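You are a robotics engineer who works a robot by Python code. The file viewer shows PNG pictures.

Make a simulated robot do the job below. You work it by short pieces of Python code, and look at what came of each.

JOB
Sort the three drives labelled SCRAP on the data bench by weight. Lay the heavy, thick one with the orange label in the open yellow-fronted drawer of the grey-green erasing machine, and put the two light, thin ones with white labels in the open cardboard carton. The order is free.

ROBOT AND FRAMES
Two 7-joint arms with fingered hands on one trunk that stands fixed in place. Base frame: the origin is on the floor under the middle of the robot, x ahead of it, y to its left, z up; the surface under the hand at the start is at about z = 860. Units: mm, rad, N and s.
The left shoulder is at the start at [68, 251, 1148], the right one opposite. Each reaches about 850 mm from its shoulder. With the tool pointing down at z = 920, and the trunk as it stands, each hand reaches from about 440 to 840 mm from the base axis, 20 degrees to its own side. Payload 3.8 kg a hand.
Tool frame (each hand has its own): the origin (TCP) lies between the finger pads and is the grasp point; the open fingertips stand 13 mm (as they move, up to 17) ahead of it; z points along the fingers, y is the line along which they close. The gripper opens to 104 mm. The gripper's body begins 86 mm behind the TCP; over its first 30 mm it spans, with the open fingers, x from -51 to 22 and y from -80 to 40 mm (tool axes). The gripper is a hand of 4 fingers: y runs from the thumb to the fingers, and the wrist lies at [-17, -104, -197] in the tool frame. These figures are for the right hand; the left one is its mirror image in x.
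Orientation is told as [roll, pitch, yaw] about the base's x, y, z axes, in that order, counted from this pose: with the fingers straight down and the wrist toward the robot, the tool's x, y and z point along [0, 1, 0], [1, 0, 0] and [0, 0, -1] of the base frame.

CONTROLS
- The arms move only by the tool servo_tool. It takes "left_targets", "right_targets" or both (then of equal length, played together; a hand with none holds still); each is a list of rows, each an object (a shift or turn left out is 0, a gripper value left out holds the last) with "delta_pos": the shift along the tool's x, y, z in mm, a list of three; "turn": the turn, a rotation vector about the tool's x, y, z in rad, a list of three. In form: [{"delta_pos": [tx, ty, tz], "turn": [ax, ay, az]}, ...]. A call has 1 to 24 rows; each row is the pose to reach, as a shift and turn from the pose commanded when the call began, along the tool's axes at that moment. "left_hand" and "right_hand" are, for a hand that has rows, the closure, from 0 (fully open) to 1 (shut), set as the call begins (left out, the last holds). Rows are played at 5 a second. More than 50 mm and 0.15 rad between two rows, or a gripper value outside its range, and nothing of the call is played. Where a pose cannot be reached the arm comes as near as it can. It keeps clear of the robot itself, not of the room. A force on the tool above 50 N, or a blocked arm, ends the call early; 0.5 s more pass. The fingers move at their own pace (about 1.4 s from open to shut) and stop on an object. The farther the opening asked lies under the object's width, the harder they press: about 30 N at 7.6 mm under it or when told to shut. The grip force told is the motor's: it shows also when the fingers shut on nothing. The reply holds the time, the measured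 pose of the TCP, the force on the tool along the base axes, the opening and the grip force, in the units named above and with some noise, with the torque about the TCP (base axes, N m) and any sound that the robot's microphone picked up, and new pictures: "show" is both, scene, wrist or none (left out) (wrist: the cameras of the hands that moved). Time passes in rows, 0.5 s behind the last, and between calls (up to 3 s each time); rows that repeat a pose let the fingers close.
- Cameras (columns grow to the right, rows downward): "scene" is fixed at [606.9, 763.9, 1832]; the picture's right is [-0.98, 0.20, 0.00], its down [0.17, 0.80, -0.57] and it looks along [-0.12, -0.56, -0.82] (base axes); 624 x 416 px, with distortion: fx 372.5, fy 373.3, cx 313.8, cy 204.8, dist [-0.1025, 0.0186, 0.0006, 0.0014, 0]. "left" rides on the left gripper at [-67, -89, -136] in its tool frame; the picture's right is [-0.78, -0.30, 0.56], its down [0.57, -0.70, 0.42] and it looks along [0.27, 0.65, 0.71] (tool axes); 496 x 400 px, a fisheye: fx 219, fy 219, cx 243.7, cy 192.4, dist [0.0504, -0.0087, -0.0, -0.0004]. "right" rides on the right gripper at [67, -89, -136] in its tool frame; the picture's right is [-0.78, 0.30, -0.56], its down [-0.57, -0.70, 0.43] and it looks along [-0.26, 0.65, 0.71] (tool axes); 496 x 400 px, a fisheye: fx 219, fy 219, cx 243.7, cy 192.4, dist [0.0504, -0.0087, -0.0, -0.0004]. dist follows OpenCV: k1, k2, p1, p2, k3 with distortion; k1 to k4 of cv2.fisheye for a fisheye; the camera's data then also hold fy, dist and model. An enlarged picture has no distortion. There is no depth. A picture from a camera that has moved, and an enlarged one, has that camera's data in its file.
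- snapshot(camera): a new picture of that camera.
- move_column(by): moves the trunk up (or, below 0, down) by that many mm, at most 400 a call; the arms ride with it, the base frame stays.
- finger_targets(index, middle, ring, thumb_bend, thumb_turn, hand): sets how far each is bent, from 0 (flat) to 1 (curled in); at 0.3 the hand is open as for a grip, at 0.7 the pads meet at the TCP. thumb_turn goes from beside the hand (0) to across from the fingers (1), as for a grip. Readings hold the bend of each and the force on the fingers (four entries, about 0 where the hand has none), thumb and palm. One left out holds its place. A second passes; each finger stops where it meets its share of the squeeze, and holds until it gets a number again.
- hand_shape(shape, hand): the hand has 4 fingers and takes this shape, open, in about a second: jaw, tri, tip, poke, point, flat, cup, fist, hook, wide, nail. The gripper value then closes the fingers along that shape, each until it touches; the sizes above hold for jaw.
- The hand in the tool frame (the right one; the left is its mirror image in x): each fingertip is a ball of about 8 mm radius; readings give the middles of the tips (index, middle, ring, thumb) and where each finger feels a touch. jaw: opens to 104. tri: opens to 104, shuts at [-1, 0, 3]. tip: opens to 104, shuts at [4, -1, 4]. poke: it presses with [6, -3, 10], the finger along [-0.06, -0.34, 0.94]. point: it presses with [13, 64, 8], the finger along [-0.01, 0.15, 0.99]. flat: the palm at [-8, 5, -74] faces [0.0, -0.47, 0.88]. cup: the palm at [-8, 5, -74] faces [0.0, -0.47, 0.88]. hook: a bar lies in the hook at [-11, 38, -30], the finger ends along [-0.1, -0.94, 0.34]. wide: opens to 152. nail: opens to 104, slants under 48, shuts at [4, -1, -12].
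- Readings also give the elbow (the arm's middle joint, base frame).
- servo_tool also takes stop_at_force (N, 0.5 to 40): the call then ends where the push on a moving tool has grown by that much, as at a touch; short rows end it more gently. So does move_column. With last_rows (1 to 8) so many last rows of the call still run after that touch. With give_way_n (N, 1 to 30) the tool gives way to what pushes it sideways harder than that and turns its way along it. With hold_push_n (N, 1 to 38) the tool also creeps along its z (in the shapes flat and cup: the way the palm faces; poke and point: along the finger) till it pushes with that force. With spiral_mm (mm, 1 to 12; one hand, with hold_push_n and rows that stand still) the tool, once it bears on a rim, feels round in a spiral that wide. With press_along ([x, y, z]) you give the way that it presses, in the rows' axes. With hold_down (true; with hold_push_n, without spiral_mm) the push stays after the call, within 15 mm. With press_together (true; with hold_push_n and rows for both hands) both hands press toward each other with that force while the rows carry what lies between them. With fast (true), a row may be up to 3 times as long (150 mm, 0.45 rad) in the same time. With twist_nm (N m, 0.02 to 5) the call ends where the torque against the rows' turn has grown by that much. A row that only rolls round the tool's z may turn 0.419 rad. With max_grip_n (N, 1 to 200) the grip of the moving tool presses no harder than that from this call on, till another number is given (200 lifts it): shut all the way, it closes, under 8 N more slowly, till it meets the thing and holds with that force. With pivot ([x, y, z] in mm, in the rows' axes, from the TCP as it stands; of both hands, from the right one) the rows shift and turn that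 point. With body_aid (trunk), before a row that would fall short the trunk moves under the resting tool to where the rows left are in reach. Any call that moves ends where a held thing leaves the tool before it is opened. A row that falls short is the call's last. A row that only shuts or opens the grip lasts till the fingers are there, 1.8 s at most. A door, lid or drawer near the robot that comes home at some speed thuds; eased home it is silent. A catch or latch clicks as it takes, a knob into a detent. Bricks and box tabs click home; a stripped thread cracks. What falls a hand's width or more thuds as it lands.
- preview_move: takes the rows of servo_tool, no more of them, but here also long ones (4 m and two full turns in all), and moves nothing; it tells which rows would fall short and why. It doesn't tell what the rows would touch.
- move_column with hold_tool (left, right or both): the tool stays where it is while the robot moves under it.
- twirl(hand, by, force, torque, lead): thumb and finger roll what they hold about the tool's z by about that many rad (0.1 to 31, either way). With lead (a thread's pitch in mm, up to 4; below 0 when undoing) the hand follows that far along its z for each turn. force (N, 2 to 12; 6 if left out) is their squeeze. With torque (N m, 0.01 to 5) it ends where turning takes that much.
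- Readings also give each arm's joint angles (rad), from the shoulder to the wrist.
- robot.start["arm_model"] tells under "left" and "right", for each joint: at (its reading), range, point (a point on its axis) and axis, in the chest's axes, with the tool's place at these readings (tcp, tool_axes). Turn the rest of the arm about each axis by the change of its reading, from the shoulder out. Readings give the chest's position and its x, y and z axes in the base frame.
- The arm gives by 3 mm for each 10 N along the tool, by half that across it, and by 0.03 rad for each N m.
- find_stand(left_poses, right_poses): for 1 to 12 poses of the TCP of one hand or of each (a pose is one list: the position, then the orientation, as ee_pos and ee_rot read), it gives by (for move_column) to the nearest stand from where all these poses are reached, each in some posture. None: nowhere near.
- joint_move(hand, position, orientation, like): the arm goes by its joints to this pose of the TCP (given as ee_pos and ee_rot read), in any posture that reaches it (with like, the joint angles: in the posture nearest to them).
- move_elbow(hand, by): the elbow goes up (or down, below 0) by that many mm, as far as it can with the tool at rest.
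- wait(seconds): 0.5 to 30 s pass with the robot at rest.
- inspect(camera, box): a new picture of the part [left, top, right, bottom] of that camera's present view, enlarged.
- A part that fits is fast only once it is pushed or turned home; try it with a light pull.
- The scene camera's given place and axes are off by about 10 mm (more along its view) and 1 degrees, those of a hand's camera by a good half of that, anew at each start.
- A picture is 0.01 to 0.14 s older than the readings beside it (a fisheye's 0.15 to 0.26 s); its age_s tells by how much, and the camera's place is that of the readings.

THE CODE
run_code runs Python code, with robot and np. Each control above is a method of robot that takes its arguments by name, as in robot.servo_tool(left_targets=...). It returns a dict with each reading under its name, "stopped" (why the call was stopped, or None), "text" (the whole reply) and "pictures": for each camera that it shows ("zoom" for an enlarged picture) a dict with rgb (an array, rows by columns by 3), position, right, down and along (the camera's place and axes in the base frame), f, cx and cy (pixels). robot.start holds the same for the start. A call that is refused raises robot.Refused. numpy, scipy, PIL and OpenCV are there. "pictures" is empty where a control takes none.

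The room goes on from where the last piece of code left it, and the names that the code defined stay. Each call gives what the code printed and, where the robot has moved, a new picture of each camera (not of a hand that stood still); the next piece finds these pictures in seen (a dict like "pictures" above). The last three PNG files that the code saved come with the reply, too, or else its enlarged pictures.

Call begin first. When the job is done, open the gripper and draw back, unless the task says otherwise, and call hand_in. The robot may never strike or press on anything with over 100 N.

Request:
begin()

```text
The code runs in /workdir/runs/start0.
time: 0.0
left_ee_pos: [420.8, 425.8, 1192.6]
left_ee_rot: [-0.002, 0.002, 0.0]
left_ft_force: [-0.2, 0.8, 0.0]
left_wrist_torque: [-0.02, 0.03, 0.0]
left_width: 104.0
left_finger_force: 0.0
left_shape: jaw
left_bend: [0.3, 0.3, 0.3, 0.3, 0.98]
left_finger forces: [0.0, 0.1, 0.0, 0.1, 0.0, 0.1]
left_fingertips: [[-12.3, 59.5, 2.5], [10.2, 60.4, 3.7], [34.4, 59.8, 0.1], [0.1, -60.0, 0.3]]
left_joint angles: [1.424, 1.23, -0.302, 1.967, 1.449, -2.012, 0.527]
left_elbow: [187.8, 552.0, 1142.4]
right_ee_pos: [586.3, -106.6, 1126.7]
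right_ee_rot: [-0.001, 0.002, -0.001]
right_ft_force: [-0.6, 0.8, -0.6]
right_wrist_torque: [-0.01, -0.04, -0.02]
right_width: 103.7
right_finger_force: 0.1
right_shape: jaw
right_bend: [0.3, 0.3, 0.3, 0.3, 0.98]
right_finger forces: [0.1, 0.1, 0.1, 0.1, 0.0, 0.0]
right_fingertips: [[11.9, 59.4, 3.2], [-10.9, 60.7, 4.8], [-34.6, 59.4, 0.1], [-0.2, -60.2, 1.6]]
right_joint angles: [1.534, 0.272, -0.738, 1.653, 0.737, -2.018, 0.834]
right_elbow: [380.8, -320.5, 1116.6]
trunk travel left (down, up): [-300.0, 456.0]
chest position: [51.4, 1.0, 1149.3]
chest axes: [[0.9912, -0.0001, -0.1324], [0.0, 1.0, -0.0011], [0.1324, 0.0011, 0.9912]]
at 0 s; pictures: scene, right, left
```

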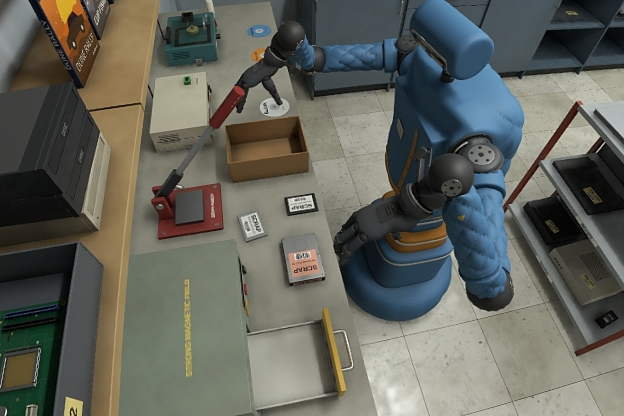

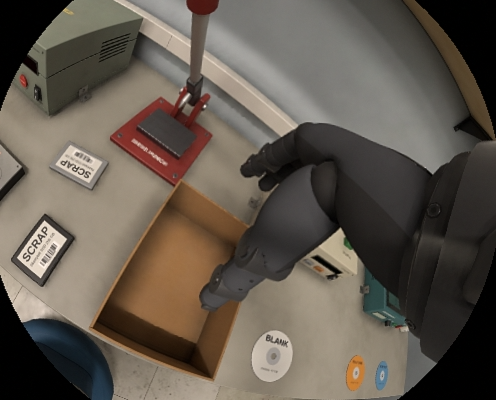

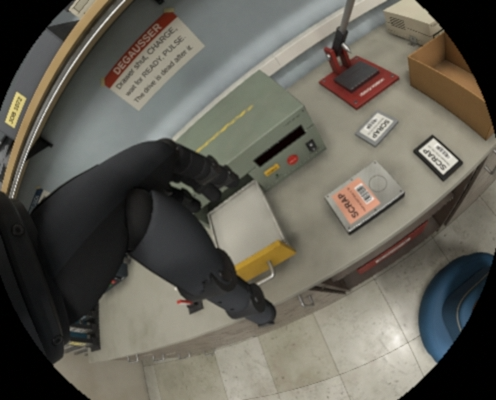

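```python
import pprint
print(robot.start.keys())
for k,v in robot.start['pictures'].items():
    print(k,{a:b for a,b in v.items() if a!='rgb'})
pprint.pprint(robot.start['arm_model'])
r=robot.inspect(camera='scene',box=[210,170,350,310])
print({a:b for a,b in r['pictures']['zoom'].items() if a!='rgb'}, r['pictures']['zoom']['rgb'].shape)
r=robot.inspect(camera='scene',box=[220,280,380,416])
r=robot.inspect(camera='scene',box=[190,80,340,210])
```

```text
dict_keys(['stopped', 'text', 'time', 'left_ee_pos', 'left_ee_rot', 'left_ft_force', 'left_wrist_torque', 'left_width', 'left_finger_force', 'left_shape', 'left_bend', 'left_finger forces', 'left_fingertips', 'left_joint angles', 'left_elbow', 'right_ee_pos', 'right_ee_rot', 'right_ft_force', 'right_wrist_torque', 'right_width', 'right_finger_force', 'right_shape', 'right_bend', 'right_finger forces', 'right_fingertips', 'right_joint angles', 'right_elbow', 'trunk travel left (down, up)', 'chest position', 'chest axes', 'pictures', 'arm_model'])
scene {'position': array([ 606.9,  763.9, 1832. ]), 'right': array([-0.9788,  0.2046,  0.    ]), 'down': array([ 0.1675,  0.8012, -0.5744]), 'along': array([-0.1176, -0.5623, -0.8185]), 'f': 372.5, 'cx': 313.8, 'cy': 204.8, 'fy': 373.3, 'dist': array([-0.1025,  0.0186,  0.0006,  0.0014,  0.    ]), 'model': 'radial', 'age_s': 0.025}
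right {'position': array([ 499.3,  -40.5, 1263.6]), 'right': array([ 0.297 , -0.7753,  0.5573]), 'down': array([-0.7021, -0.5729, -0.4229]), 'along': array([ 0.6472, -0.2657, -0.7145]), 'f': 219.0, 'cx': 243.7, 'cy': 192.4, 'fy': 219.0, 'dist': array([ 0.0504, -0.0087, -0.    , -0.0004]), 'model': 'fisheye', 'age_s': 0.189}
left {'position': array([ 331.5,  357.7, 1328.9]), 'right': array([-0.2967, -0.7757, -0.5569]), 'down': array([-0.7011,  0.5729, -0.4246]), 'along': array([ 0.6484,  0.2644, -0.7139]), 'f': 219.0, 'cx': 243.7, 'cy': 192.4, 'fy': 219.0, 'dist': array([ 0.0504, -0.0087, -0.    , -0.0004]), 'model': 'fisheye', 'age_s': 0.183}
{'left': {'at': [1.42419,
                 1.22993,
                 -0.30281,
                 1.96699,
                 1.44793,
                 -2.01184,
                 0.52779],
          'axis': [[0.0001, -1.0, -0.0011],
                   [0.1425, -0.0011, 0.9898],
                   [-0.3308, -0.9426, 0.0466],
                   [0.848, -0.3185, -0.4237],
                   [-0.2545, 0.4565, -0.8525],
                   [-0.3575, -0.8635, -0.3556],
                   [-0.7039, -0.0011, 0.7103]],
          'point': [[15.7, 180.4, 0.7],
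                    [15.7, 249.4, 0.8],
                    [47.7, 340.5, -3.7],
                    [134.6, 550.3, 12.5],
                    [172.6, 531.4, 102.7],
                    [224.1, 439.0, 275.3],
                    [262.8, 439.1, 236.2]],
          'range': [[-1.15192, 2.96706],
                    [-0.40143, 2.56563],
                    [-2.56563, 2.56563],
                    [0.03491, 2.51327],
                    [-2.86234, 2.86234],
                    [-2.00713, 2.00713],
                    [-3.00197, 3.00197]],
          'slides': [False, False, False, False, False, False, False],
          'tcp': [354.1, 422.5, 94.6],
          'tool_axes': [[-0.0002, 1.0, 0.0013],
                        [0.9909, 0.0001, 0.1347],
                        [0.1347, 0.0013, -0.9909]]},
 'right': {'at': [1.5338,
                  0.27157,
                  -0.73775,
                  1.65283,
                  0.73705,
                  -2.01812,
                  0.83357],
           'axis': [[0.0001, -1.0, -0.0011],
                    [-0.0334, 0.0011, -0.9994],
                    [0.9629, -0.268, -0.0325],
                    [-0.1757, -0.7136, 0.6781],
                    [0.1254, 0.667, 0.7344],
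                    [0.5261, -0.6723, 0.5208],
                    [0.7041, 0.0009, -0.7101]],
           'point': [[15.8, -182.9, 0.3],
                     [15.8, -251.9, 0.2],
                     [108.9, -277.8, -2.9],
                     [332.3, -319.2, 11.5],
                     [373.1, -262.0, 82.2],
                     [398.5, -127.0, 230.8],
                     [437.2, -127.0, 191.8]],
           'range': [[-1.15192, 2.96706],
                     [-0.40143, 2.56563],
                     [-2.56563, 2.56563],
                     [0.03491, 2.51327],
                     [-2.86234, 2.86234],
                     [-2.00713, 2.00713],
                     [-3.00197, 3.00197]],
           'slides': [False, False, False, False, False, False, False],
           'tcp': [528.5, -110.0, 50.2],
           'tool_axes': [[-0.0005, 1.0, 0.0008],
                         [0.9908, 0.0004, 0.135],
                         [0.135, 0.0009, -0.9908]]}}
{'position': array([ 606.9,  763.9, 1832. ]), 'right': array([-0.9788,  0.2046,  0.    ]), 'down': array([ 0.1675,  0.8012, -0.5744]), 'along': array([-0.1176, -0.5623, -0.8185]), 'f': 1087.2, 'cx': 412.8, 'cy': 102.4, 'age_s': 0.025} (414, 624, 3)
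at 0 s; pictures: 002_zoom.png, 003_zoom.png, 004_zoom.png
```

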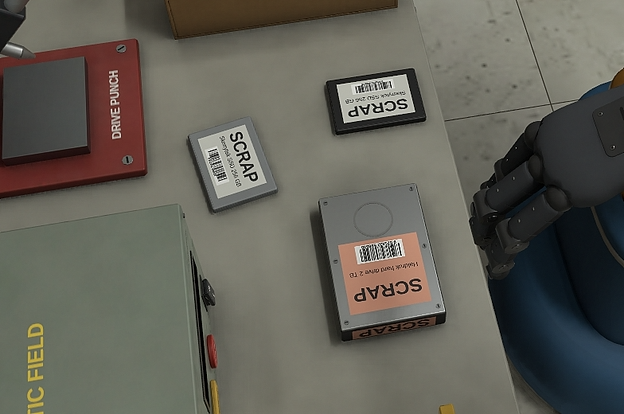

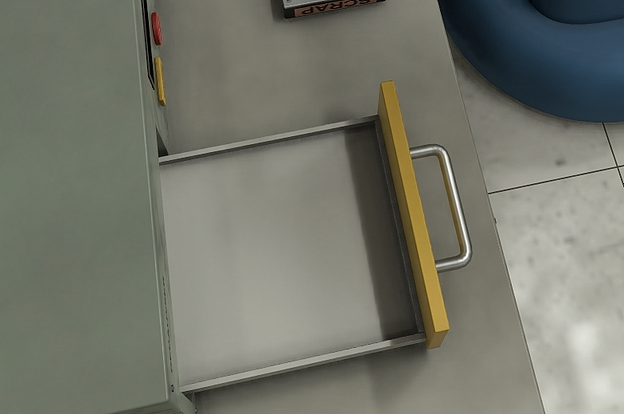

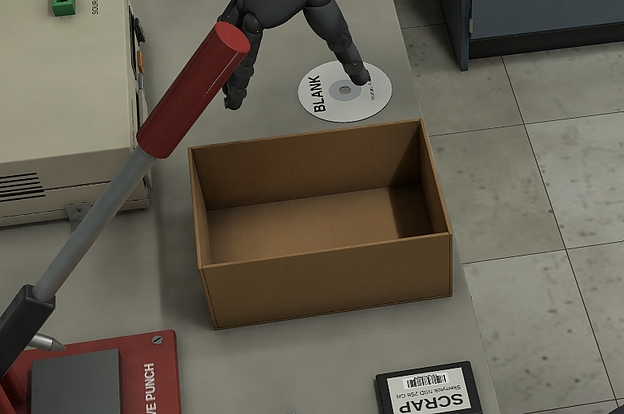

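```python
import cv2
from PIL import Image, ImageDraw
from scipy.spatial.transform import Rotation as Rot
np.set_printoptions(precision=1, suppress=True)
def ray(p,u,v):
    K=np.array([[p['f'],0,p['cx']],[0,p.get('fy',p['f']),p['cy']],[0,0,1.]])
    pt=np.array([[[u,v]]],float)
    m=p.get('model')
    if m=='fisheye':
        xd=(u-p['cx'])/p['f']; yd=(v-p['cy'])/p.get('fy',p['f'])
        rd=np.hypot(xd,yd); th=rd; k=p['dist']
        for i in range(20):
            th=rd/(1+k[0]*th**2+k[1]*th**4+k[2]*th**6+k[3]*th**8)
        c=np.array([np.sin(th)*xd/max(rd,1e-9),np.sin(th)*yd/max(rd,1e-9),np.cos(th)])
    elif m=='radial':
        x,y=cv2.undistortPoints(pt,K,np.array(p['dist']))[0,0]; c=np.array([x,y,1])
    else:
        c=np.array([(u-p['cx'])/p['f'],(v-p['cy'])/p.get('fy',p['f']),1])
    d=c[0]*np.array(p['right'])+c[1]*np.array(p['down'])+c[2]*np.array(p['along'])
    return np.array(p['position'],float), d/np.linalg.norm(d)
def onz(p,u,v,z):
    o,d=ray(p,u,v); return o+d*(z-o[2])/d[2]
def proj(p,X):
    X=np.array(X,float)-p['position']
    c=np.array([X@p['right'],X@p['down'],X@p['along']])
    m=p.get('model'); fy=p.get('fy',p['f'])
    if m=='fisheye':
        r=np.hypot(c[0],c[1]); th=np.arctan2(r,c[2]);k=p['dist']
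        rd=th*(1+k[0]*th**2+k[1]*th**4+k[2]*th**6+k[3]*th**8)
        return np.array([p['cx']+p['f']*rd*c[0]/r,p['cy']+fy*rd*c[1]/r])
    x,y=c[0]/c[2],c[1]/c[2]
    if m=='radial':
        k1,k2,p1,p2,k3=p['dist']; r2=x*x+y*y; f=1+k1*r2+k2*r2*r2+k3*r2**3
        x,y=x*f+2*p1*x*y+p2*(r2+2*x*x), y*f+p1*(r2+2*y*y)+2*p2*x*y
    return np.array([p['cx']+p['f']*x,p['cy']+fy*y])
def tri(obs):
    A=np.zeros((3,3));b=np.zeros(3);R=[]
    for p,u,v in obs:
        o,d=ray(p,u,v);M=np.eye(3)-np.outer(d,d);A+=M;b+=M@o;R.append((o,M))
    X=np.linalg.solve(A,b)
    return X,[round(float(np.linalg.norm(M@(X-o))),1) for o,M in R]
def projN(p,X):
    X=X-np.array(p['position'])
    c=np.stack([X@p['right'],X@p['down'],X@p['along']],-1)
    m=p.get('model'); fy=p.get('fy',p['f'])
    if m=='fisheye':
        r=np.hypot(c[...,0],c[...,1])+1e-9; th=np.arctan2(r,c[...,2]);k=p['dist']
        rd=th*(1+k[0]*th**2+k[1]*th**4+k[2]*th**6+k[3]*th**8)
        return p['cx']+p['f']*rd*c[...,0]/r,p['cy']+fy*rd*c[...,1]/r
    x,y=c[...,0]/c[...,2],c[...,1]/c[...,2]
    if m=='radial':
        k1,k2,p1,p2,k3=p['dist']; r2=x*x+y*y; f=1+k1*r2+k2*r2*r2+k3*r2**3
        x,y=x*f+2*p1*x*y+p2*(r2+2*x*x), y*f+p1*(r2+2*y*y)+2*p2*x*y
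    return p['cx']+p['f']*x,p['cy']+fy*y
def ortho(p,z,xr,yr,s=2.0,grid=50,name=None):
    # top view: up=+x, left=+y
    xs=np.arange(xr[1],xr[0],-1/s); ys=np.arange(yr[1],yr[0],-1/s)
    XX,YY=np.meshgrid(xs,ys,indexing='ij')
    u,v=projN(p,np.stack([XX,YY,np.full_like(XX,z)],-1))
    im=cv2.remap(np.ascontiguousarray(p['rgb']),u.astype(np.float32),v.astype(np.float32),cv2.INTER_CUBIC)
    im=np.ascontiguousarray(im)
    if grid:
        ov=im.copy()
        for x in range(int(np.ceil(xr[0]/grid)*grid),int(xr[1])+1,grid):
            r=int(round((xr[1]-x)*s)); cv2.line(ov,(0,r),(im.shape[1],r),(0,255,255),1); cv2.putText(im,str(x),(2,r-2),0,0.4,(255,255,0),1);cv2.putText(ov,str(x),(2,r-2),0,0.4,(255,255,0),1)
        for y in range(int(np.ceil(yr[0]/grid)*grid),int(yr[1])+1,grid):
            c=int(round((yr[1]-y)*s)); cv2.line(ov,(c,0),(c,im.shape[0]),(0,255,255),1); cv2.putText(im,str(y),(c+2,12),0,0.4,(255,255,0),1);cv2.putText(ov,str(y),(c+2,12),0,0.4,(255,255,0),1)
        im=cv2.addWeighted(im,0.65,ov,0.35,0)
    if name: Image.fromarray(im).save(name)
    return im
P0=robot.start['pictures']
for k in ['scene','left','right']:
    ortho(P0[k],860,(330,950),(-300,750),s=1.0,name=f'o_{k}.png')
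```

```text
at 0 s; pictures: o_scene.png, o_left.png, o_right.png
```

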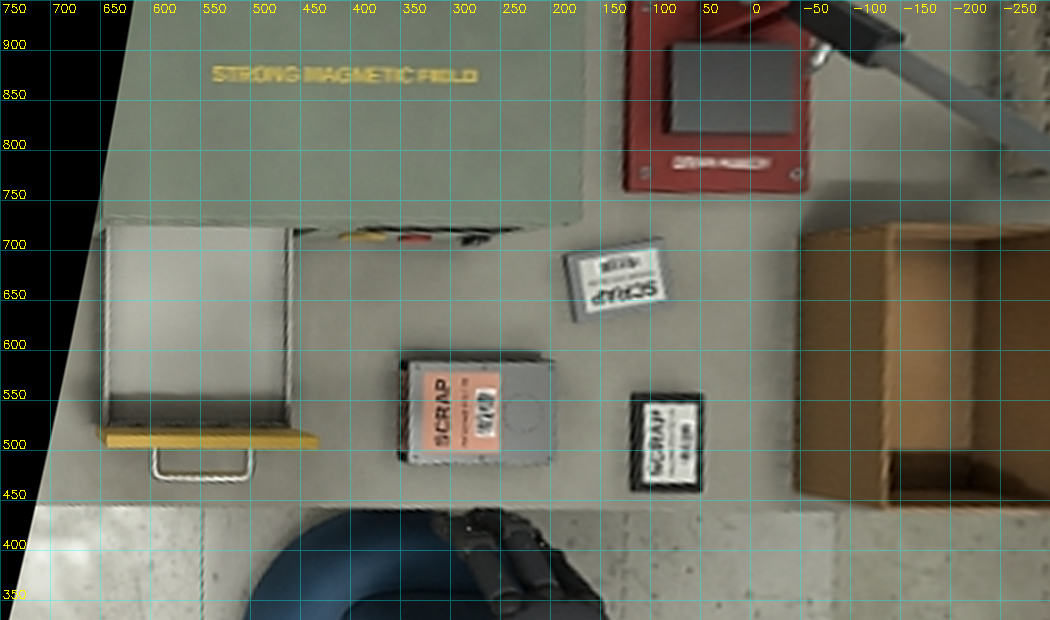

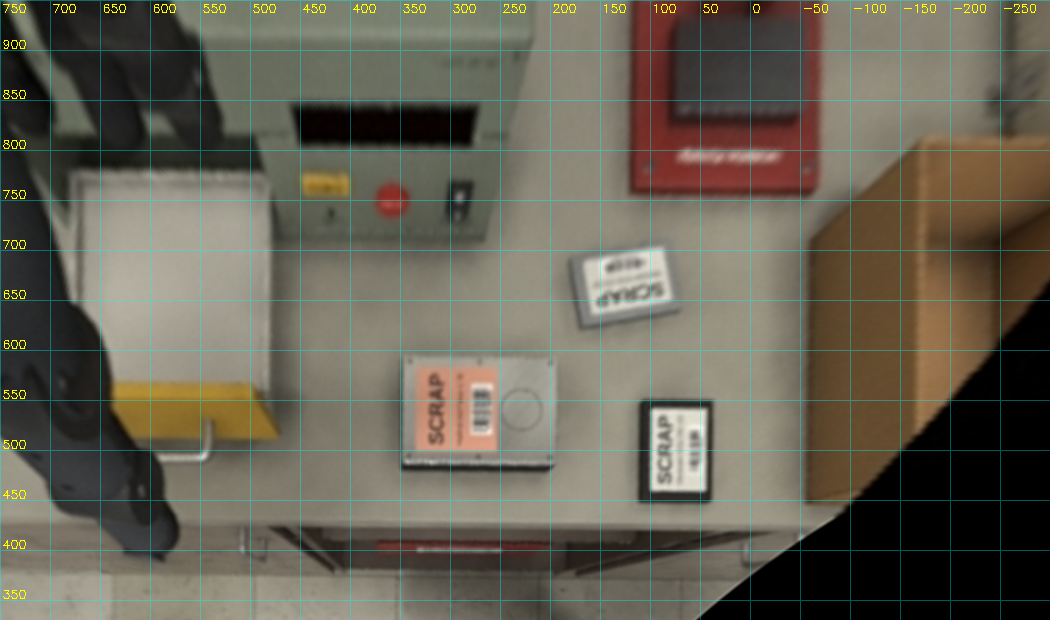

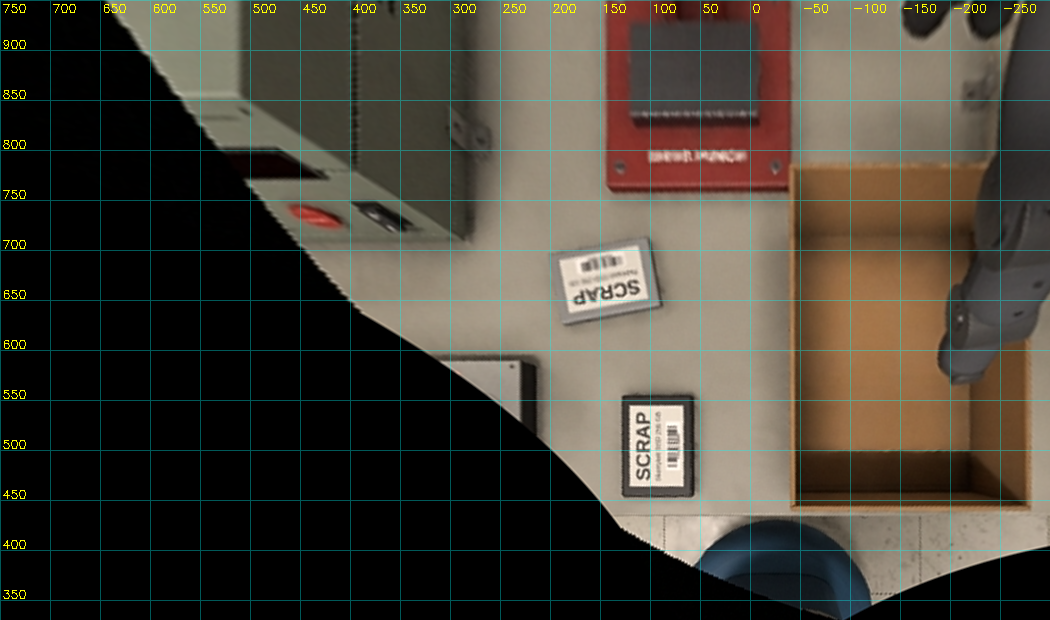

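```python
S,L,Rr=P0['scene'],P0['left'],P0['right']
print('lever grip bottom',tri([(S,215,124),(Rr,202,12)]))
print('carton far-left rim',tri([(S,228,165),(Rr,180,181),(L,408,53)]))
print('carton near-left rim',tri([(S,308,151),(Rr,90,328)]))
print('carton near-right rim',tri([(S,299,116),(Rr,214,380)]))
print('machine top corner',tri([(S,235,239),(L,304,107)]))
print('drawer front top corner',tri([(S,326,308),(L,281,240)]))
R0=np.array([[0,1,0],[1,0,0],[0,0,-1.]]).T
def Rof(rpy): return Rot.from_euler('xyz',rpy).as_matrix()@R0
state={'r':robot.start}
def pose(h):
    r=state['r']; return np.array(r[h+'_ee_pos'],float),Rof(r[h+'_ee_rot'])
def rows_to(h,pos,rpy=None,step=40,astep=0.12,start=None,hold=0):
    p,R=start if start is not None else pose(h)
    Rt=R if rpy is None else Rof(rpy)
    d=R.T@(np.array(pos,float)-p); rv=Rot.from_matrix(R.T@Rt).as_rotvec()
    n=int(max(1,np.ceil(np.linalg.norm(d)/step),np.ceil(np.linalg.norm(rv)/astep)))
    rows=[{'delta_pos':(d*i/n).tolist(),'turn':(rv*i/n).tolist()} for i in range(1,n+1)]
    return rows+[rows[-1]]*hold
def prev(h,pos,rpy=None):
    rows=rows_to(h,pos,rpy,step=60,astep=0.2)
    r=robot.preview_move(**{h+'_targets':rows}); print(r['text'])
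for poses in ([[540,277,875,0,0,0],[620,560,900,0,0,0],[540,277,1050,0,0,0],[620,560,1050,0,0,0]],
              [[540,277,875,0,0,0],[620,560,900,0,0,-1.57],[540,277,1050,0,0,0],[620,560,1050,0,0,-1.57]],
              [[540,277,875,0,0,0],[620,560,900,0,0,1.57],[540,277,1050,0,0,0],[620,560,1050,0,0,1.57]]):
    print(robot.find_stand(left_poses=poses)['text'])
print(robot.find_stand(right_poses=[[503,83,868,0,0,1.57],[668,135,868,0,0,0.17],[580,-130,875,0,0,0],[503,83,1050,0,0,1.57]])['text'])
prev('left',[540,330,1080],[0,0,0])
```

```text
lever grip bottom (array([ 705.9,   41.1, 1200.1]), [0.7, 0.7])
carton far-left rim (array([706.5, -44.5, 967.6]), [11.6, 3.0, 13.5])
carton near-left rim (array([457. , -42.1, 961.8]), [0.3, 0.3])
carton near-right rim (array([ 453.1, -232.2,  942.2]), [1.0, 1.0])
machine top corner (array([ 705.8,  268.8, 1021.5]), [0.2, 0.2])
drawer front top corner (array([514.5, 464.7, 952.5]), [0.5, 0.5])
by: -100.0
by: None
by: -200.0
by: -100.0
every row is in reach
left fingertips at the last pose, as now bent (base frame): [[597.0, 316.0, 1079.0], [598.0, 339.0, 1078.0], [598.0, 363.0, 1082.0], [478.0, 328.0, 1081.0]]
at 0 s; pictures: scene
```

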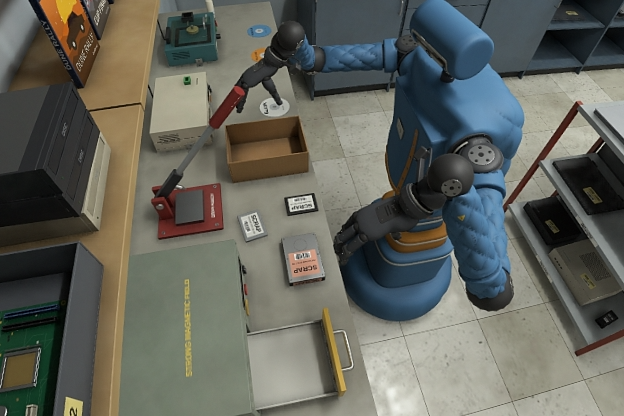

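```python
def show(r,h):
    print('stop:',r['stopped'],'| pos',r[h+'_ee_pos'],'rot',r[h+'_ee_rot'],'F',r[h+'_ft_force'],'T',r[h+'_wrist_torque'],'w',r[h+'_width'],'gf',r[h+'_finger_force'])
def go(h,pos,rpy=None,step=35,astep=0.1,hold=1,start=None,**kw):
    rows=rows_to(h,pos,rpy,step,astep,start=start,hold=hold)
    assert len(rows)<=24,len(rows)
    r=robot.servo_tool(**{h+'_targets':rows},**kw); state['r']=r; show(r,h); return r
def snap(c):
    robot.wait(seconds=0.5)
    r=robot.snapshot(camera=c); return r['pictures'][c]
def big(p,name,s=2):
    Image.fromarray(p['rgb']).resize((p['rgb'].shape[1]*s,p['rgb'].shape[0]*s),Image.BICUBIC).save(name)
V={}
r=go('left',[500,620,1100],[0,0,0]); print(r['text'])
V['L1']=snap('left'); big(V['L1'],'L1.png')
r=go('left',[540,480,1090],[0,0,0])
V['L2']=snap('left'); big(V['L2'],'L2.png')
r=go('left',[520,350,1060],[0,0,0])
V['L3']=snap('left'); big(V['L3'],'L3.png')
```

```text
stop: None | pos [499.2, 618.6, 1101.4] rot [-0.002, 0.002, 0.0] F [-0.4, 0.5, -0.6] T [-0.01, -0.04, 0.02] w 104.0 gf 0.1
time: 2.6
left_ee_pos: [499.2, 618.6, 1101.4]
left_ee_rot: [-0.002, 0.002, 0.0]
left_ft_force: [-0.4, 0.5, -0.6]
left_wrist_torque: [-0.01, -0.04, 0.02]
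left_width: 104.0
left_finger_force: 0.1
left_shape: jaw
left_bend: [0.3, 0.3, 0.3, 0.3, 0.98]
left_finger forces: [0.1, 0.0, 0.0, 0.0, 0.1, 0.0]
left_fingertips: [[-12.3, 59.5, 2.5], [10.2, 60.4, 3.7], [34.4, 59.8, 0.1], [0.1, -60.0, 0.3]]
left_joint angles: [1.178, 1.346, -0.384, 1.335, 1.361, -1.553, -0.147]
left_elbow: [151.6, 563.6, 1136.2]
right_ee_pos: [586.4, -106.3, 1126.4]
right_ee_rot: [-0.001, 0.002, -0.001]
right_ft_force: [-0.3, 0.3, -0.2]
right_wrist_torque: [0.05, -0.01, -0.01]
right_width: 103.7
right_finger_force: 0.0
right_shape: jaw
right_bend: [0.3, 0.3, 0.3, 0.3, 0.98]
right_finger forces: [0.1, 0.0, 0.0, 0.1, 0.1, 0.0]
right_fingertips: [[11.9, 59.4, 3.2], [-10.9, 60.7, 4.8], [-35.3, 60.0, 0.0], [-0.2, -60.2, 1.6]]
right_joint angles: [1.518, 0.276, -0.744, 1.655, 0.733, -2.009, 0.834]
right_elbow: [379.9, -319.8, 1117.0]
left joints allow a turn about the tool's z of: [0.873, -1.396]
trunk travel left (down, up): [-300.0, 456.0]
chest position: [50.8, 1.9, 1155.5]
chest axes: [[0.9918, -0.0002, -0.1282], [0.0, 1.0, -0.0014], [0.1282, 0.0014, 0.9918]]
stop: None | pos [541.5, 481.7, 1090.9] rot [0.008, -0.004, 0.002] F [-0.9, 0.5, 0.4] T [0.01, -0.03, 0.03] w 104.0 gf 0.1
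stop: None | pos [516.2, 349.4, 1061.3] rot [-0.003, 0.0, 0.001] F [0.0, 1.1, -0.4] T [-0.01, 0.02, 0.03] w 104.0 gf 0.1
at 7 s; pictures: scene, left, L1.png, L2.png, L3.png
```

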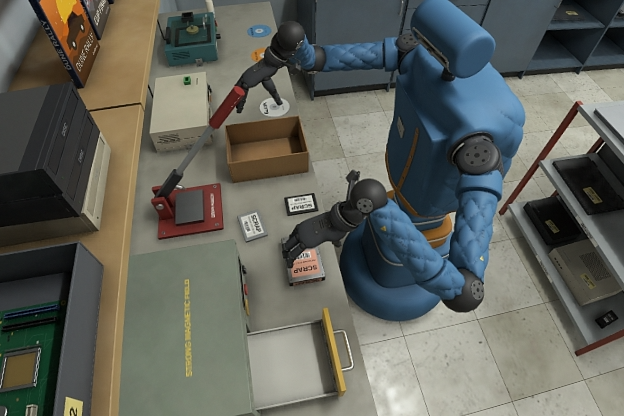

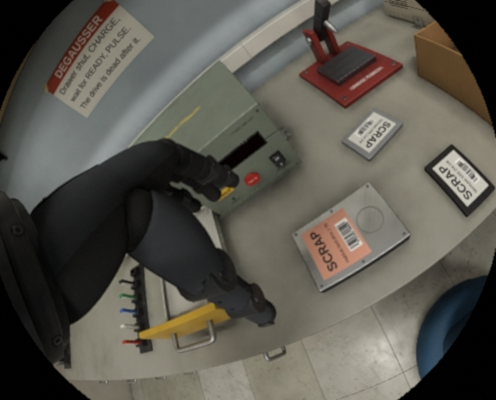

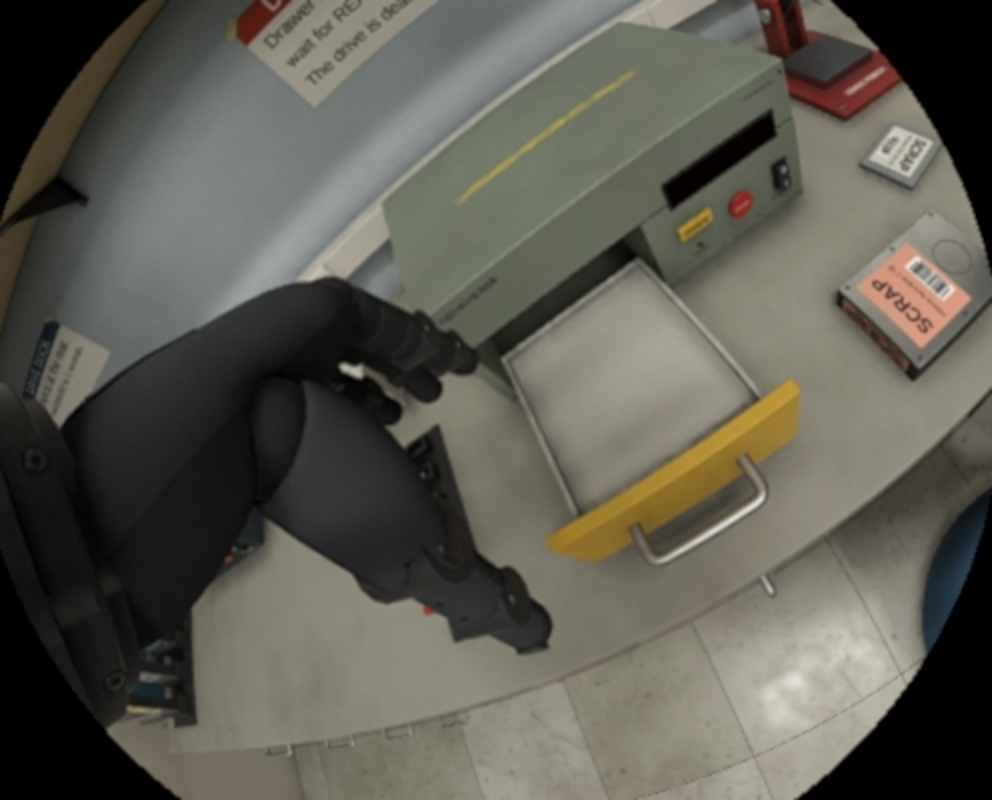

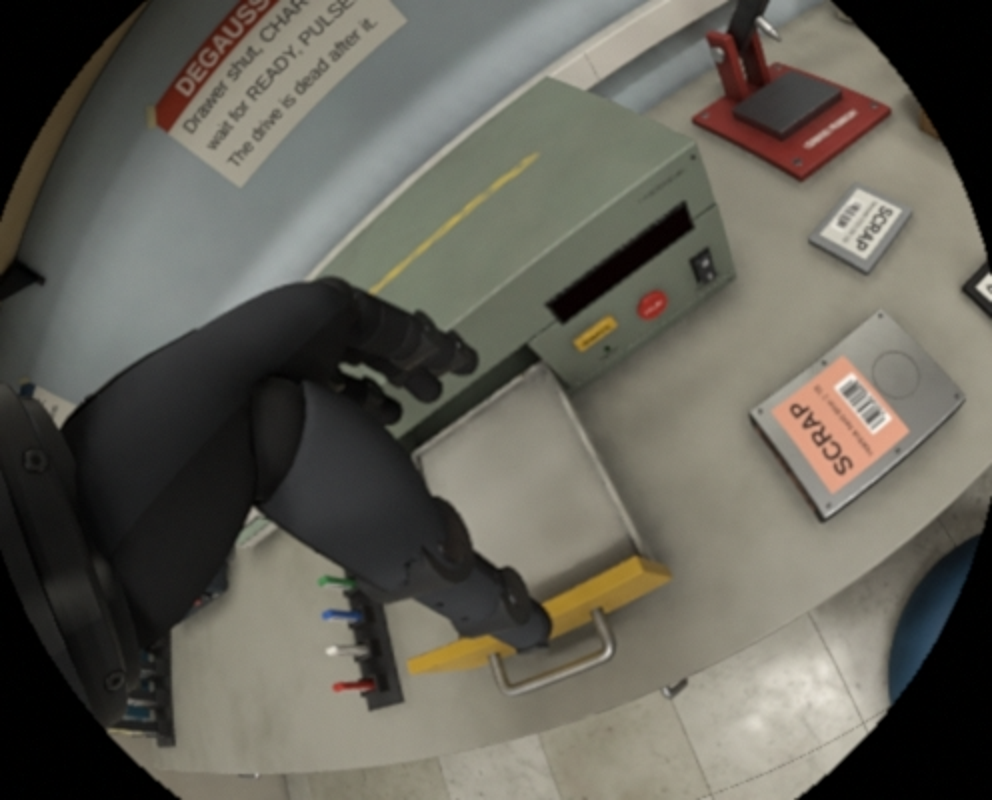

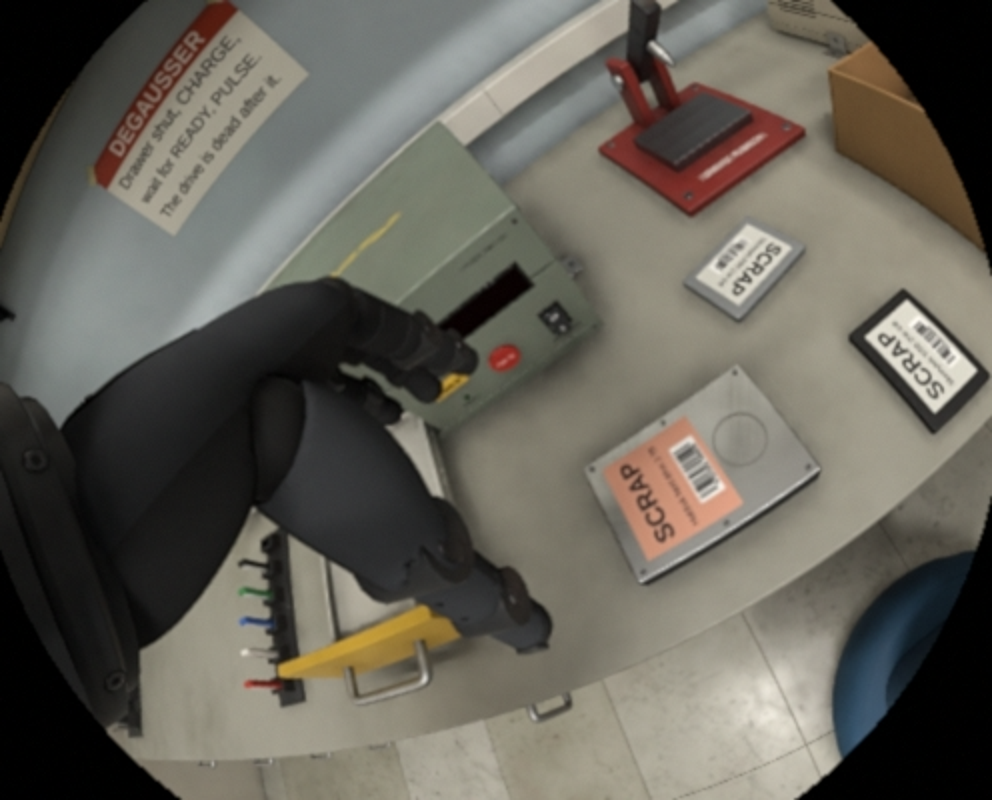

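```python
def o2(k,U,Vv): return (V[k],U/2-0.25,Vv/2-0.25)
pts={
'hdd screw far-right':[o2('L1',931,214),o2('L2',881,317),o2('L3',735,373)],
'hdd screw far-left':[o2('L1',847,291),o2('L2',761,411),o2('L3',593,468)],
'hdd screw near-left':[o2('L1',917,359),o2('L2',828,505),o2('L3',643,572)],
'hdd screw near-right':[o2('L2',960,398),o2('L3',812,470)],
'machine screw':[o2('L1',780,71),o2('L2',693,157),o2('L3',515,221)],
'red button':[o2('L1',741,204),o2('L2',652,305),o2('L3',505,358)],
'tray far-right':[o2('L1',639,259),o2('L2',542,364),o2('L3',417,415)],
'tray far-left':[o2('L1',502,358),o2('L2',411,455)],
'front top left':[o2('L1',548,543),o2('L2',408,664),o2('L3',279,668)],
'front top right':[o2('L1',793,380),o2('L2',636,556),o2('L3',425,605)],
'front bottom right':[o2('L1',797,436),o2('L2',670,577)],
'punch screw':[o2('L1',842,105),o2('L2',798,162),o2('L3',689,196)],
'grey ssd near-left':[o2('L1',911,187),o2('L2',867,271),o2('L3',739,319)],
'machine foot':[o2('L1',802,190),o2('L2',735,274),o2('L3',598,322)],
}
for k,v in pts.items(): print(k,*tri(v))
ortho(V['L1'],915,(460,780),(420,720),s=2.5,name='a.png')
ortho(V['L2'],915,(460,780),(420,720),s=2.5,name='b.png')
ortho(S,915,(460,780),(420,720),s=2.5,name='c.png')
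```

```text
hdd screw far-right [565.7 214.9 896.3] [0.5, 0.6, 0.5]
hdd screw far-left [569.9 342.9 888.5] [2.5, 0.9, 1.8]
hdd screw near-left [482.  345.  889.7] [0.9, 0.8, 0.6]
hdd screw near-right [477.2 214.  894. ] [0.0, 0.0]
machine screw [ 692.   279.8 1026.9] [0.6, 0.8, 0.8]
red button [691.6 359.7 921.9] [0.5, 0.9, 0.5]
tray far-right [718.  472.7 911.9] [2.8, 2.5, 5.3]
tray far-left [729.2 648.1 907.8] [0.5, 0.5]
front top left [509.5 658.5 965.3] [2.2, 0.6, 1.6]
front top right [508.2 466.  970.8] [2.3, 1.3, 1.0]
front bottom right [498.9 467.  888. ] [2.5, 2.5]
punch screw [754.7 118.4 886.5] [0.5, 1.0, 0.6]
grey ssd near-left [613.4 176.1 874.9] [0.4, 0.7, 0.3]
machine foot [692.2 273.9 883.8] [1.8, 1.1, 1.0]
at 7 s; pictures: a.png, b.png, c.png
```

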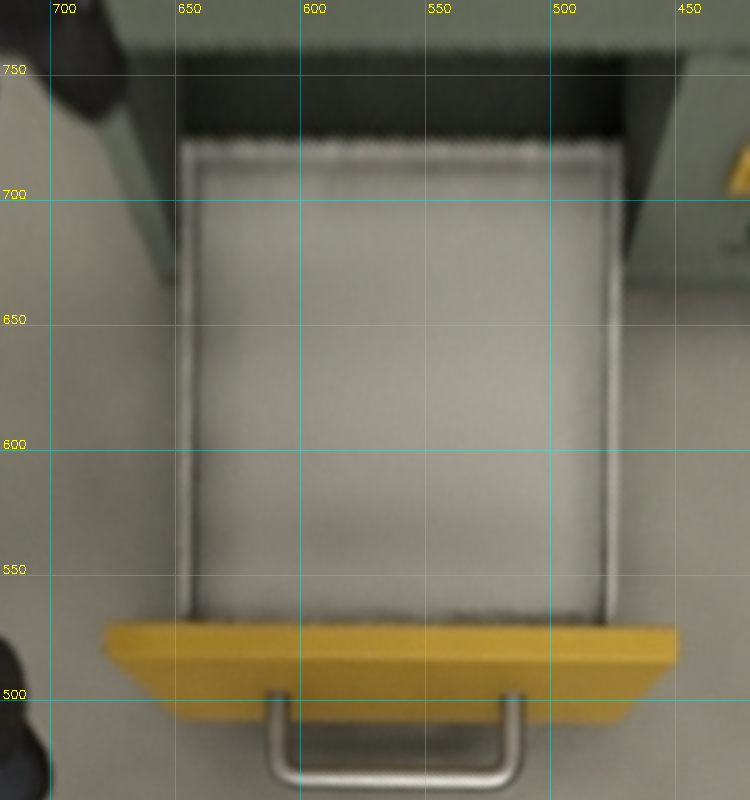

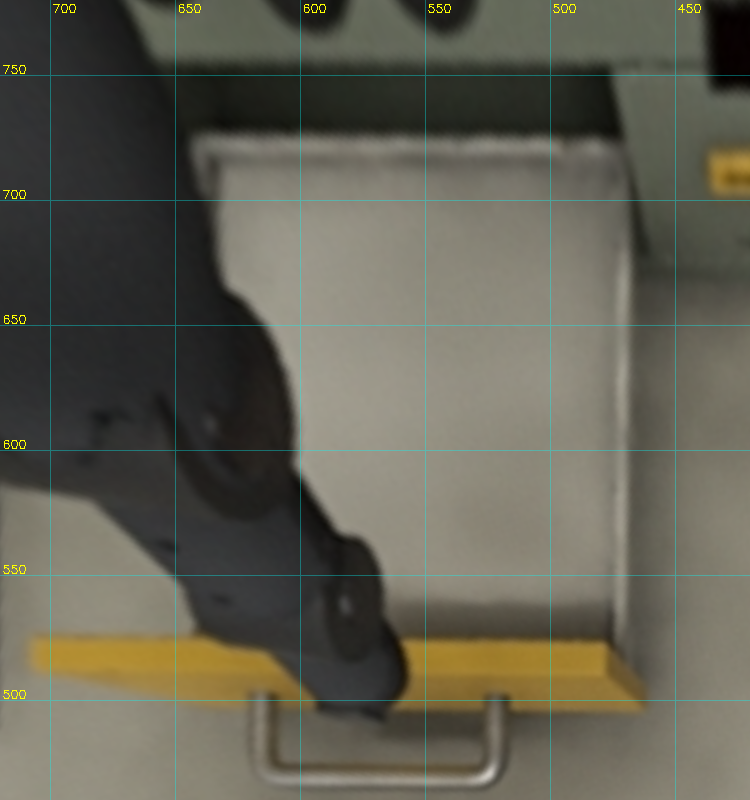

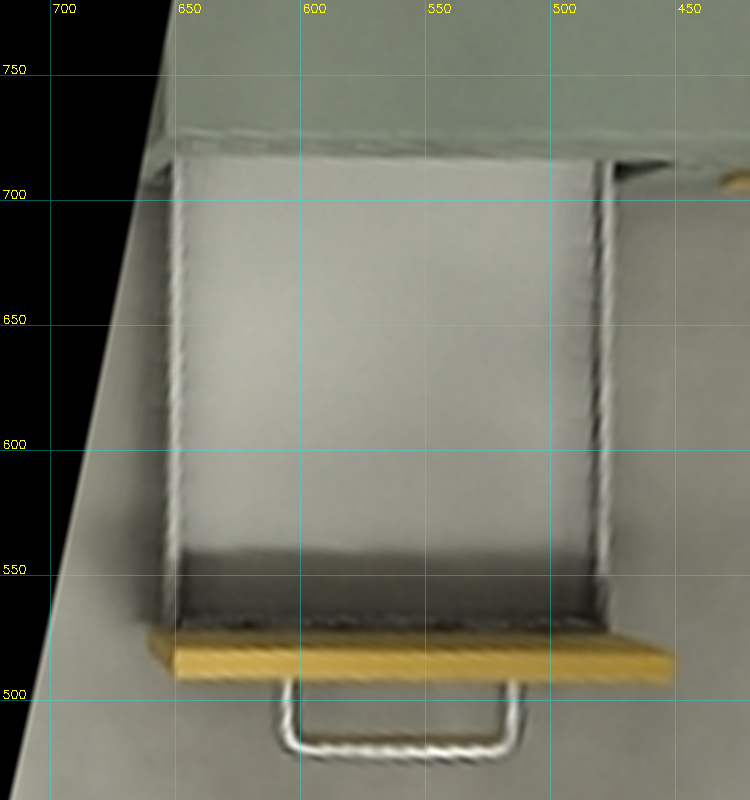

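```python
cmd={}
def sync(h):
    r=robot.wait(seconds=0.6); state['r']=r; cmd[h]=pose(h); return r
def go(h,pos,rpy=None,step=35,astep=0.1,hold=1,**kw):
    if h not in cmd: sync(h)
    st=cmd[h]
    rows=rows_to(h,pos,rpy,step,astep,start=st,hold=hold)
    assert len(rows)<=24,len(rows)
    r=robot.servo_tool(**{h+'_targets':rows},**kw); state['r']=r; show(r,h)
    if r['stopped'] or np.linalg.norm(np.array(r[h+'_ee_pos'])-pos)>8:
        print(r['text']); cmd.pop(h)
    else: cmd[h]=(np.array(pos,float),st[1] if rpy is None else Rof(rpy))
    return r
def view(h,key):
    r=robot.wait(seconds=1.0); state['r']=r
    p=robot.snapshot(camera=h)['pictures'][h]
    p=dict(p); p['hand']=h; p['ee']=pose(h); V[key]=p; return p
sync('left')
for q in ([530,277,872],[610,560,905],[610,560,1050]):
    print(q); prev('left',q,[0,0,0])
for q,y in (([520,400,1040],-0.6),([520,250,1020],0.7),([500,230,1020],1.2)):
    print(q,y); prev('left',q,[0,0,y])
sync('right')
for q,y in (([503,83,868],1.57),([503,83,1020],1.57),([668,135,868],0.17),([580,-130,875],0),([520,-20,1050],0)):
    print(q,y); prev('right',q,[0,0,y])
```

```text
[530, 277, 872]
every row is in reach
left fingertips at the last pose, as now bent (base frame): [[591.0, 264.0, 867.0], [592.0, 287.0, 866.0], [592.0, 311.0, 870.0], [472.0, 276.0, 869.0]]
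[610, 560, 905]
every row is in reach
left fingertips at the last pose, as now bent (base frame): [[671.0, 547.0, 900.0], [672.0, 570.0, 899.0], [672.0, 594.0, 903.0], [552.0, 559.0, 902.0]]
[610, 560, 1050]
every row is in reach
left fingertips at the last pose, as now bent (base frame): [[671.0, 547.0, 1045.0], [672.0, 570.0, 1044.0], [672.0, 594.0, 1048.0], [552.0, 559.0, 1047.0]]
[520, 400, 1040] -0.6
every row is in reach
left fingertips at the last pose, as now bent (base frame): [[564.0, 356.0, 1035.0], [577.0, 374.0, 1034.0], [591.0, 394.0, 1038.0], [472.0, 433.0, 1037.0]]
[520, 250, 1020] 0.7
every row is in reach
left fingertips at the last pose, as now bent (base frame): [[574.0, 278.0, 1015.0], [560.0, 296.0, 1014.0], [545.0, 315.0, 1018.0], [476.0, 211.0, 1018.0]]
[500, 230, 1020] 1.2
every row is in reach
left fingertips at the last pose, as now bent (base frame): [[534.0, 280.0, 1015.0], [513.0, 289.0, 1014.0], [491.0, 298.0, 1018.0], [480.0, 173.0, 1018.0]]
[503, 83, 868] 1.57
every row is in reach
right fingertips at the last pose, as now bent (base frame): [[490.0, 141.0, 867.0], [513.0, 142.0, 866.0], [537.0, 142.0, 871.0], [502.0, 22.0, 869.0]]
[503, 83, 1020] 1.57
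every row is in reach
right fingertips at the last pose, as now bent (base frame): [[490.0, 141.0, 1019.0], [513.0, 142.0, 1018.0], [537.0, 142.0, 1023.0], [502.0, 22.0, 1021.0]]
[668, 135, 868] 0.17
every row is in reach
right fingertips at the last pose, as now bent (base frame): [[723.0, 156.0, 868.0], [728.0, 133.0, 867.0], [732.0, 110.0, 871.0], [608.0, 124.0, 870.0]]
[580, -130, 875] 0
every row is in reach
right fingertips at the last pose, as now bent (base frame): [[638.0, -119.0, 875.0], [639.0, -142.0, 874.0], [639.0, -166.0, 878.0], [519.0, -131.0, 876.0]]
[520, -20, 1050] 0
every row is in reach
right fingertips at the last pose, as now bent (base frame): [[578.0, -9.0, 1050.0], [579.0, -32.0, 1049.0], [579.0, -56.0, 1053.0], [459.0, -21.0, 1051.0]]
at 8 s; pictures: scene
```

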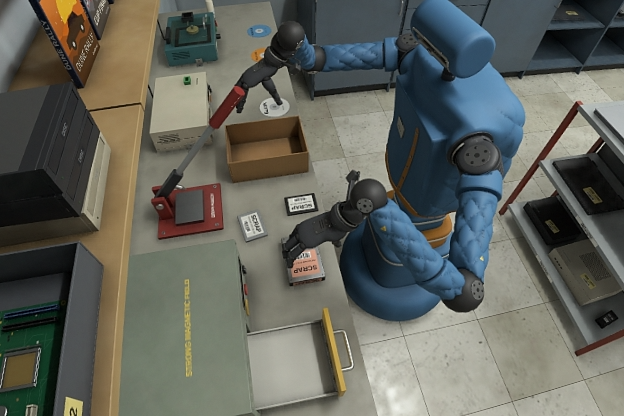

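```python
view('left','A1')
go('left',[520,400,1040],[0,0,-0.5]); view('left','A2')
go('left',[500,330,980],[0,0,0]); view('left','A3')
go('left',[520,260,1020],[0,0,0.6]); view('left','A4')
go('left',[530,300,1000],[0,0,0.9]); view('left','A5')
def mont(keys,name):
    ims=[V[k]['rgb'] for k in keys]
    while len(ims)%3: ims.append(np.zeros_like(ims[0]))
    Image.fromarray(np.vstack([np.hstack(ims[i:i+3]) for i in range(0,len(ims),3)])).save(name)
go('left',[520,360,1040],[0,0,0]);
go('left',[520,560,1060],[0,0,0]); view('left','A6')
mont(['A1','A2','A3','A4','A5','A6'],'m.png')
```

```text
stop: None | pos [521.5, 398.8, 1039.2] rot [-0.004, 0.002, -0.502] F [0.5, 1.2, -0.4] T [0.02, 0.02, -0.02] w 104.0 gf 0.0
stop: None | pos [502.1, 328.8, 979.1] rot [-0.004, -0.004, -0.002] F [0.2, 0.7, 1.4] T [0.03, -0.02, 0.03] w 104.0 gf 0.0
stop: None | pos [522.2, 257.9, 1017.8] rot [0.004, 0.005, 0.597] F [0.3, 0.5, -1.0] T [-0.01, -0.03, 0.0] w 104.0 gf 0.0
stop: None | pos [531.1, 299.5, 998.2] rot [-0.001, -0.002, 0.897] F [-0.8, 0.7, 0.5] T [0.0, 0.02, -0.01] w 104.0 gf 0.0
stop: None | pos [521.9, 358.1, 1040.2] rot [-0.004, 0.0, 0.001] F [-0.6, 0.1, -0.6] T [-0.03, -0.02, -0.01] w 104.0 gf 0.2
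stop: None | pos [522.8, 557.7, 1060.5] rot [-0.004, 0.0, 0.003] F [0.1, -0.9, 0.8] T [-0.01, 0.0, -0.02] w 104.0 gf 0.1
at 25 s; pictures: scene, left, m.png
```

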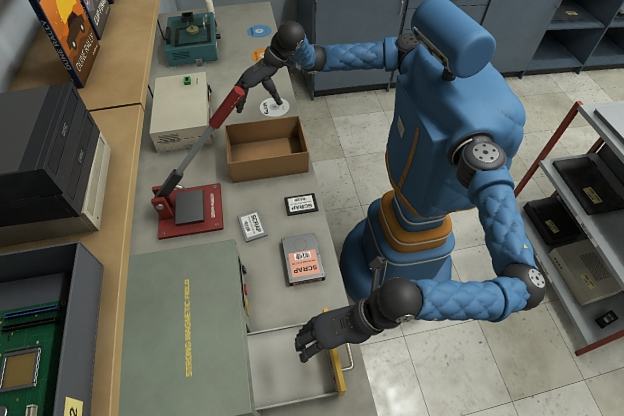

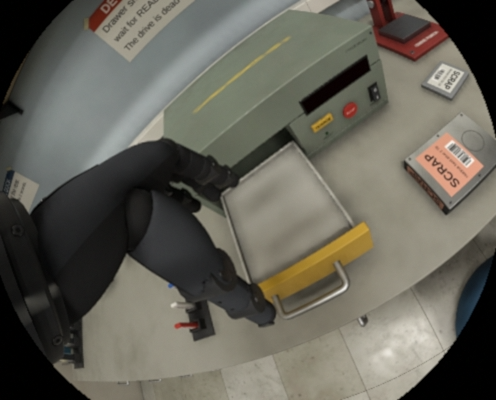

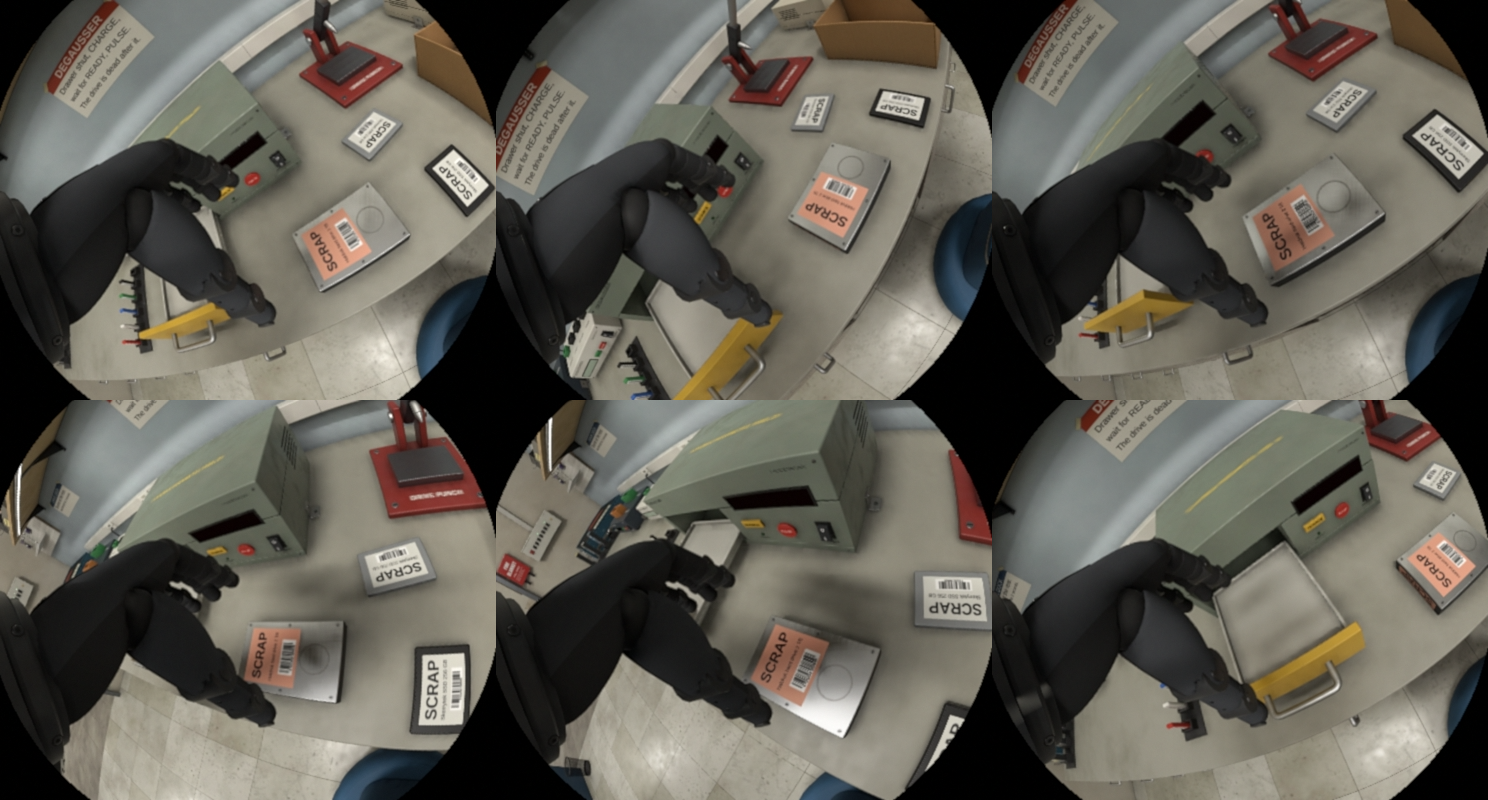

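```python
view('right','B0')
go('right',[520,-100,1080],[0,0,0]); view('right','B1')
go('right',[500,40,1060],[0,0,0]); view('right','B2')
go('right',[500,100,1030],[0,0,0.7]); view('right','B3')
go('right',[503,83,1000],[0,0,1.45]); view('right','B4')
go('right',[503,83,1040],[0,0,0.8]);
go('right',[510,130,1020],[0,0,-0.1]); view('right','B5')
mont(['B0','B1','B2','B3','B4','B5'],'m.png')
```

```text
stop: None | pos [520.4, -101.8, 1080.9] rot [-0.001, 0.002, -0.001] F [0.5, -0.8, -0.6] T [0.01, -0.03, 0.0] w 103.6 gf 0.0
stop: None | pos [499.0, 38.3, 1064.4] rot [-0.001, 0.002, -0.001] F [0.0, -0.3, -0.3] T [0.03, 0.04, 0.01] w 103.6 gf 0.1
stop: None | pos [499.0, 99.5, 1033.0] rot [-0.002, -0.003, 0.698] F [-0.8, 0.7, 0.6] T [0.0, 0.02, 0.01] w 103.6 gf 0.0
stop: None | pos [502.5, 84.3, 1001.5] rot [-0.003, -0.003, 1.454] F [-0.3, -0.1, 0.3] T [0.0, -0.01, 0.03] w 103.6 gf 0.0
stop: None | pos [502.3, 82.2, 1042.8] rot [0.002, -0.002, 0.797] F [-0.4, 0.2, 0.5] T [0.01, -0.01, -0.04] w 103.6 gf 0.1
stop: None | pos [508.9, 128.8, 1022.8] rot [0.001, 0.002, -0.099] F [0.3, 0.2, 0.0] T [0.01, 0.0, 0.02] w 103.6 gf 0.1
at 43 s; pictures: scene, right, m.png
```

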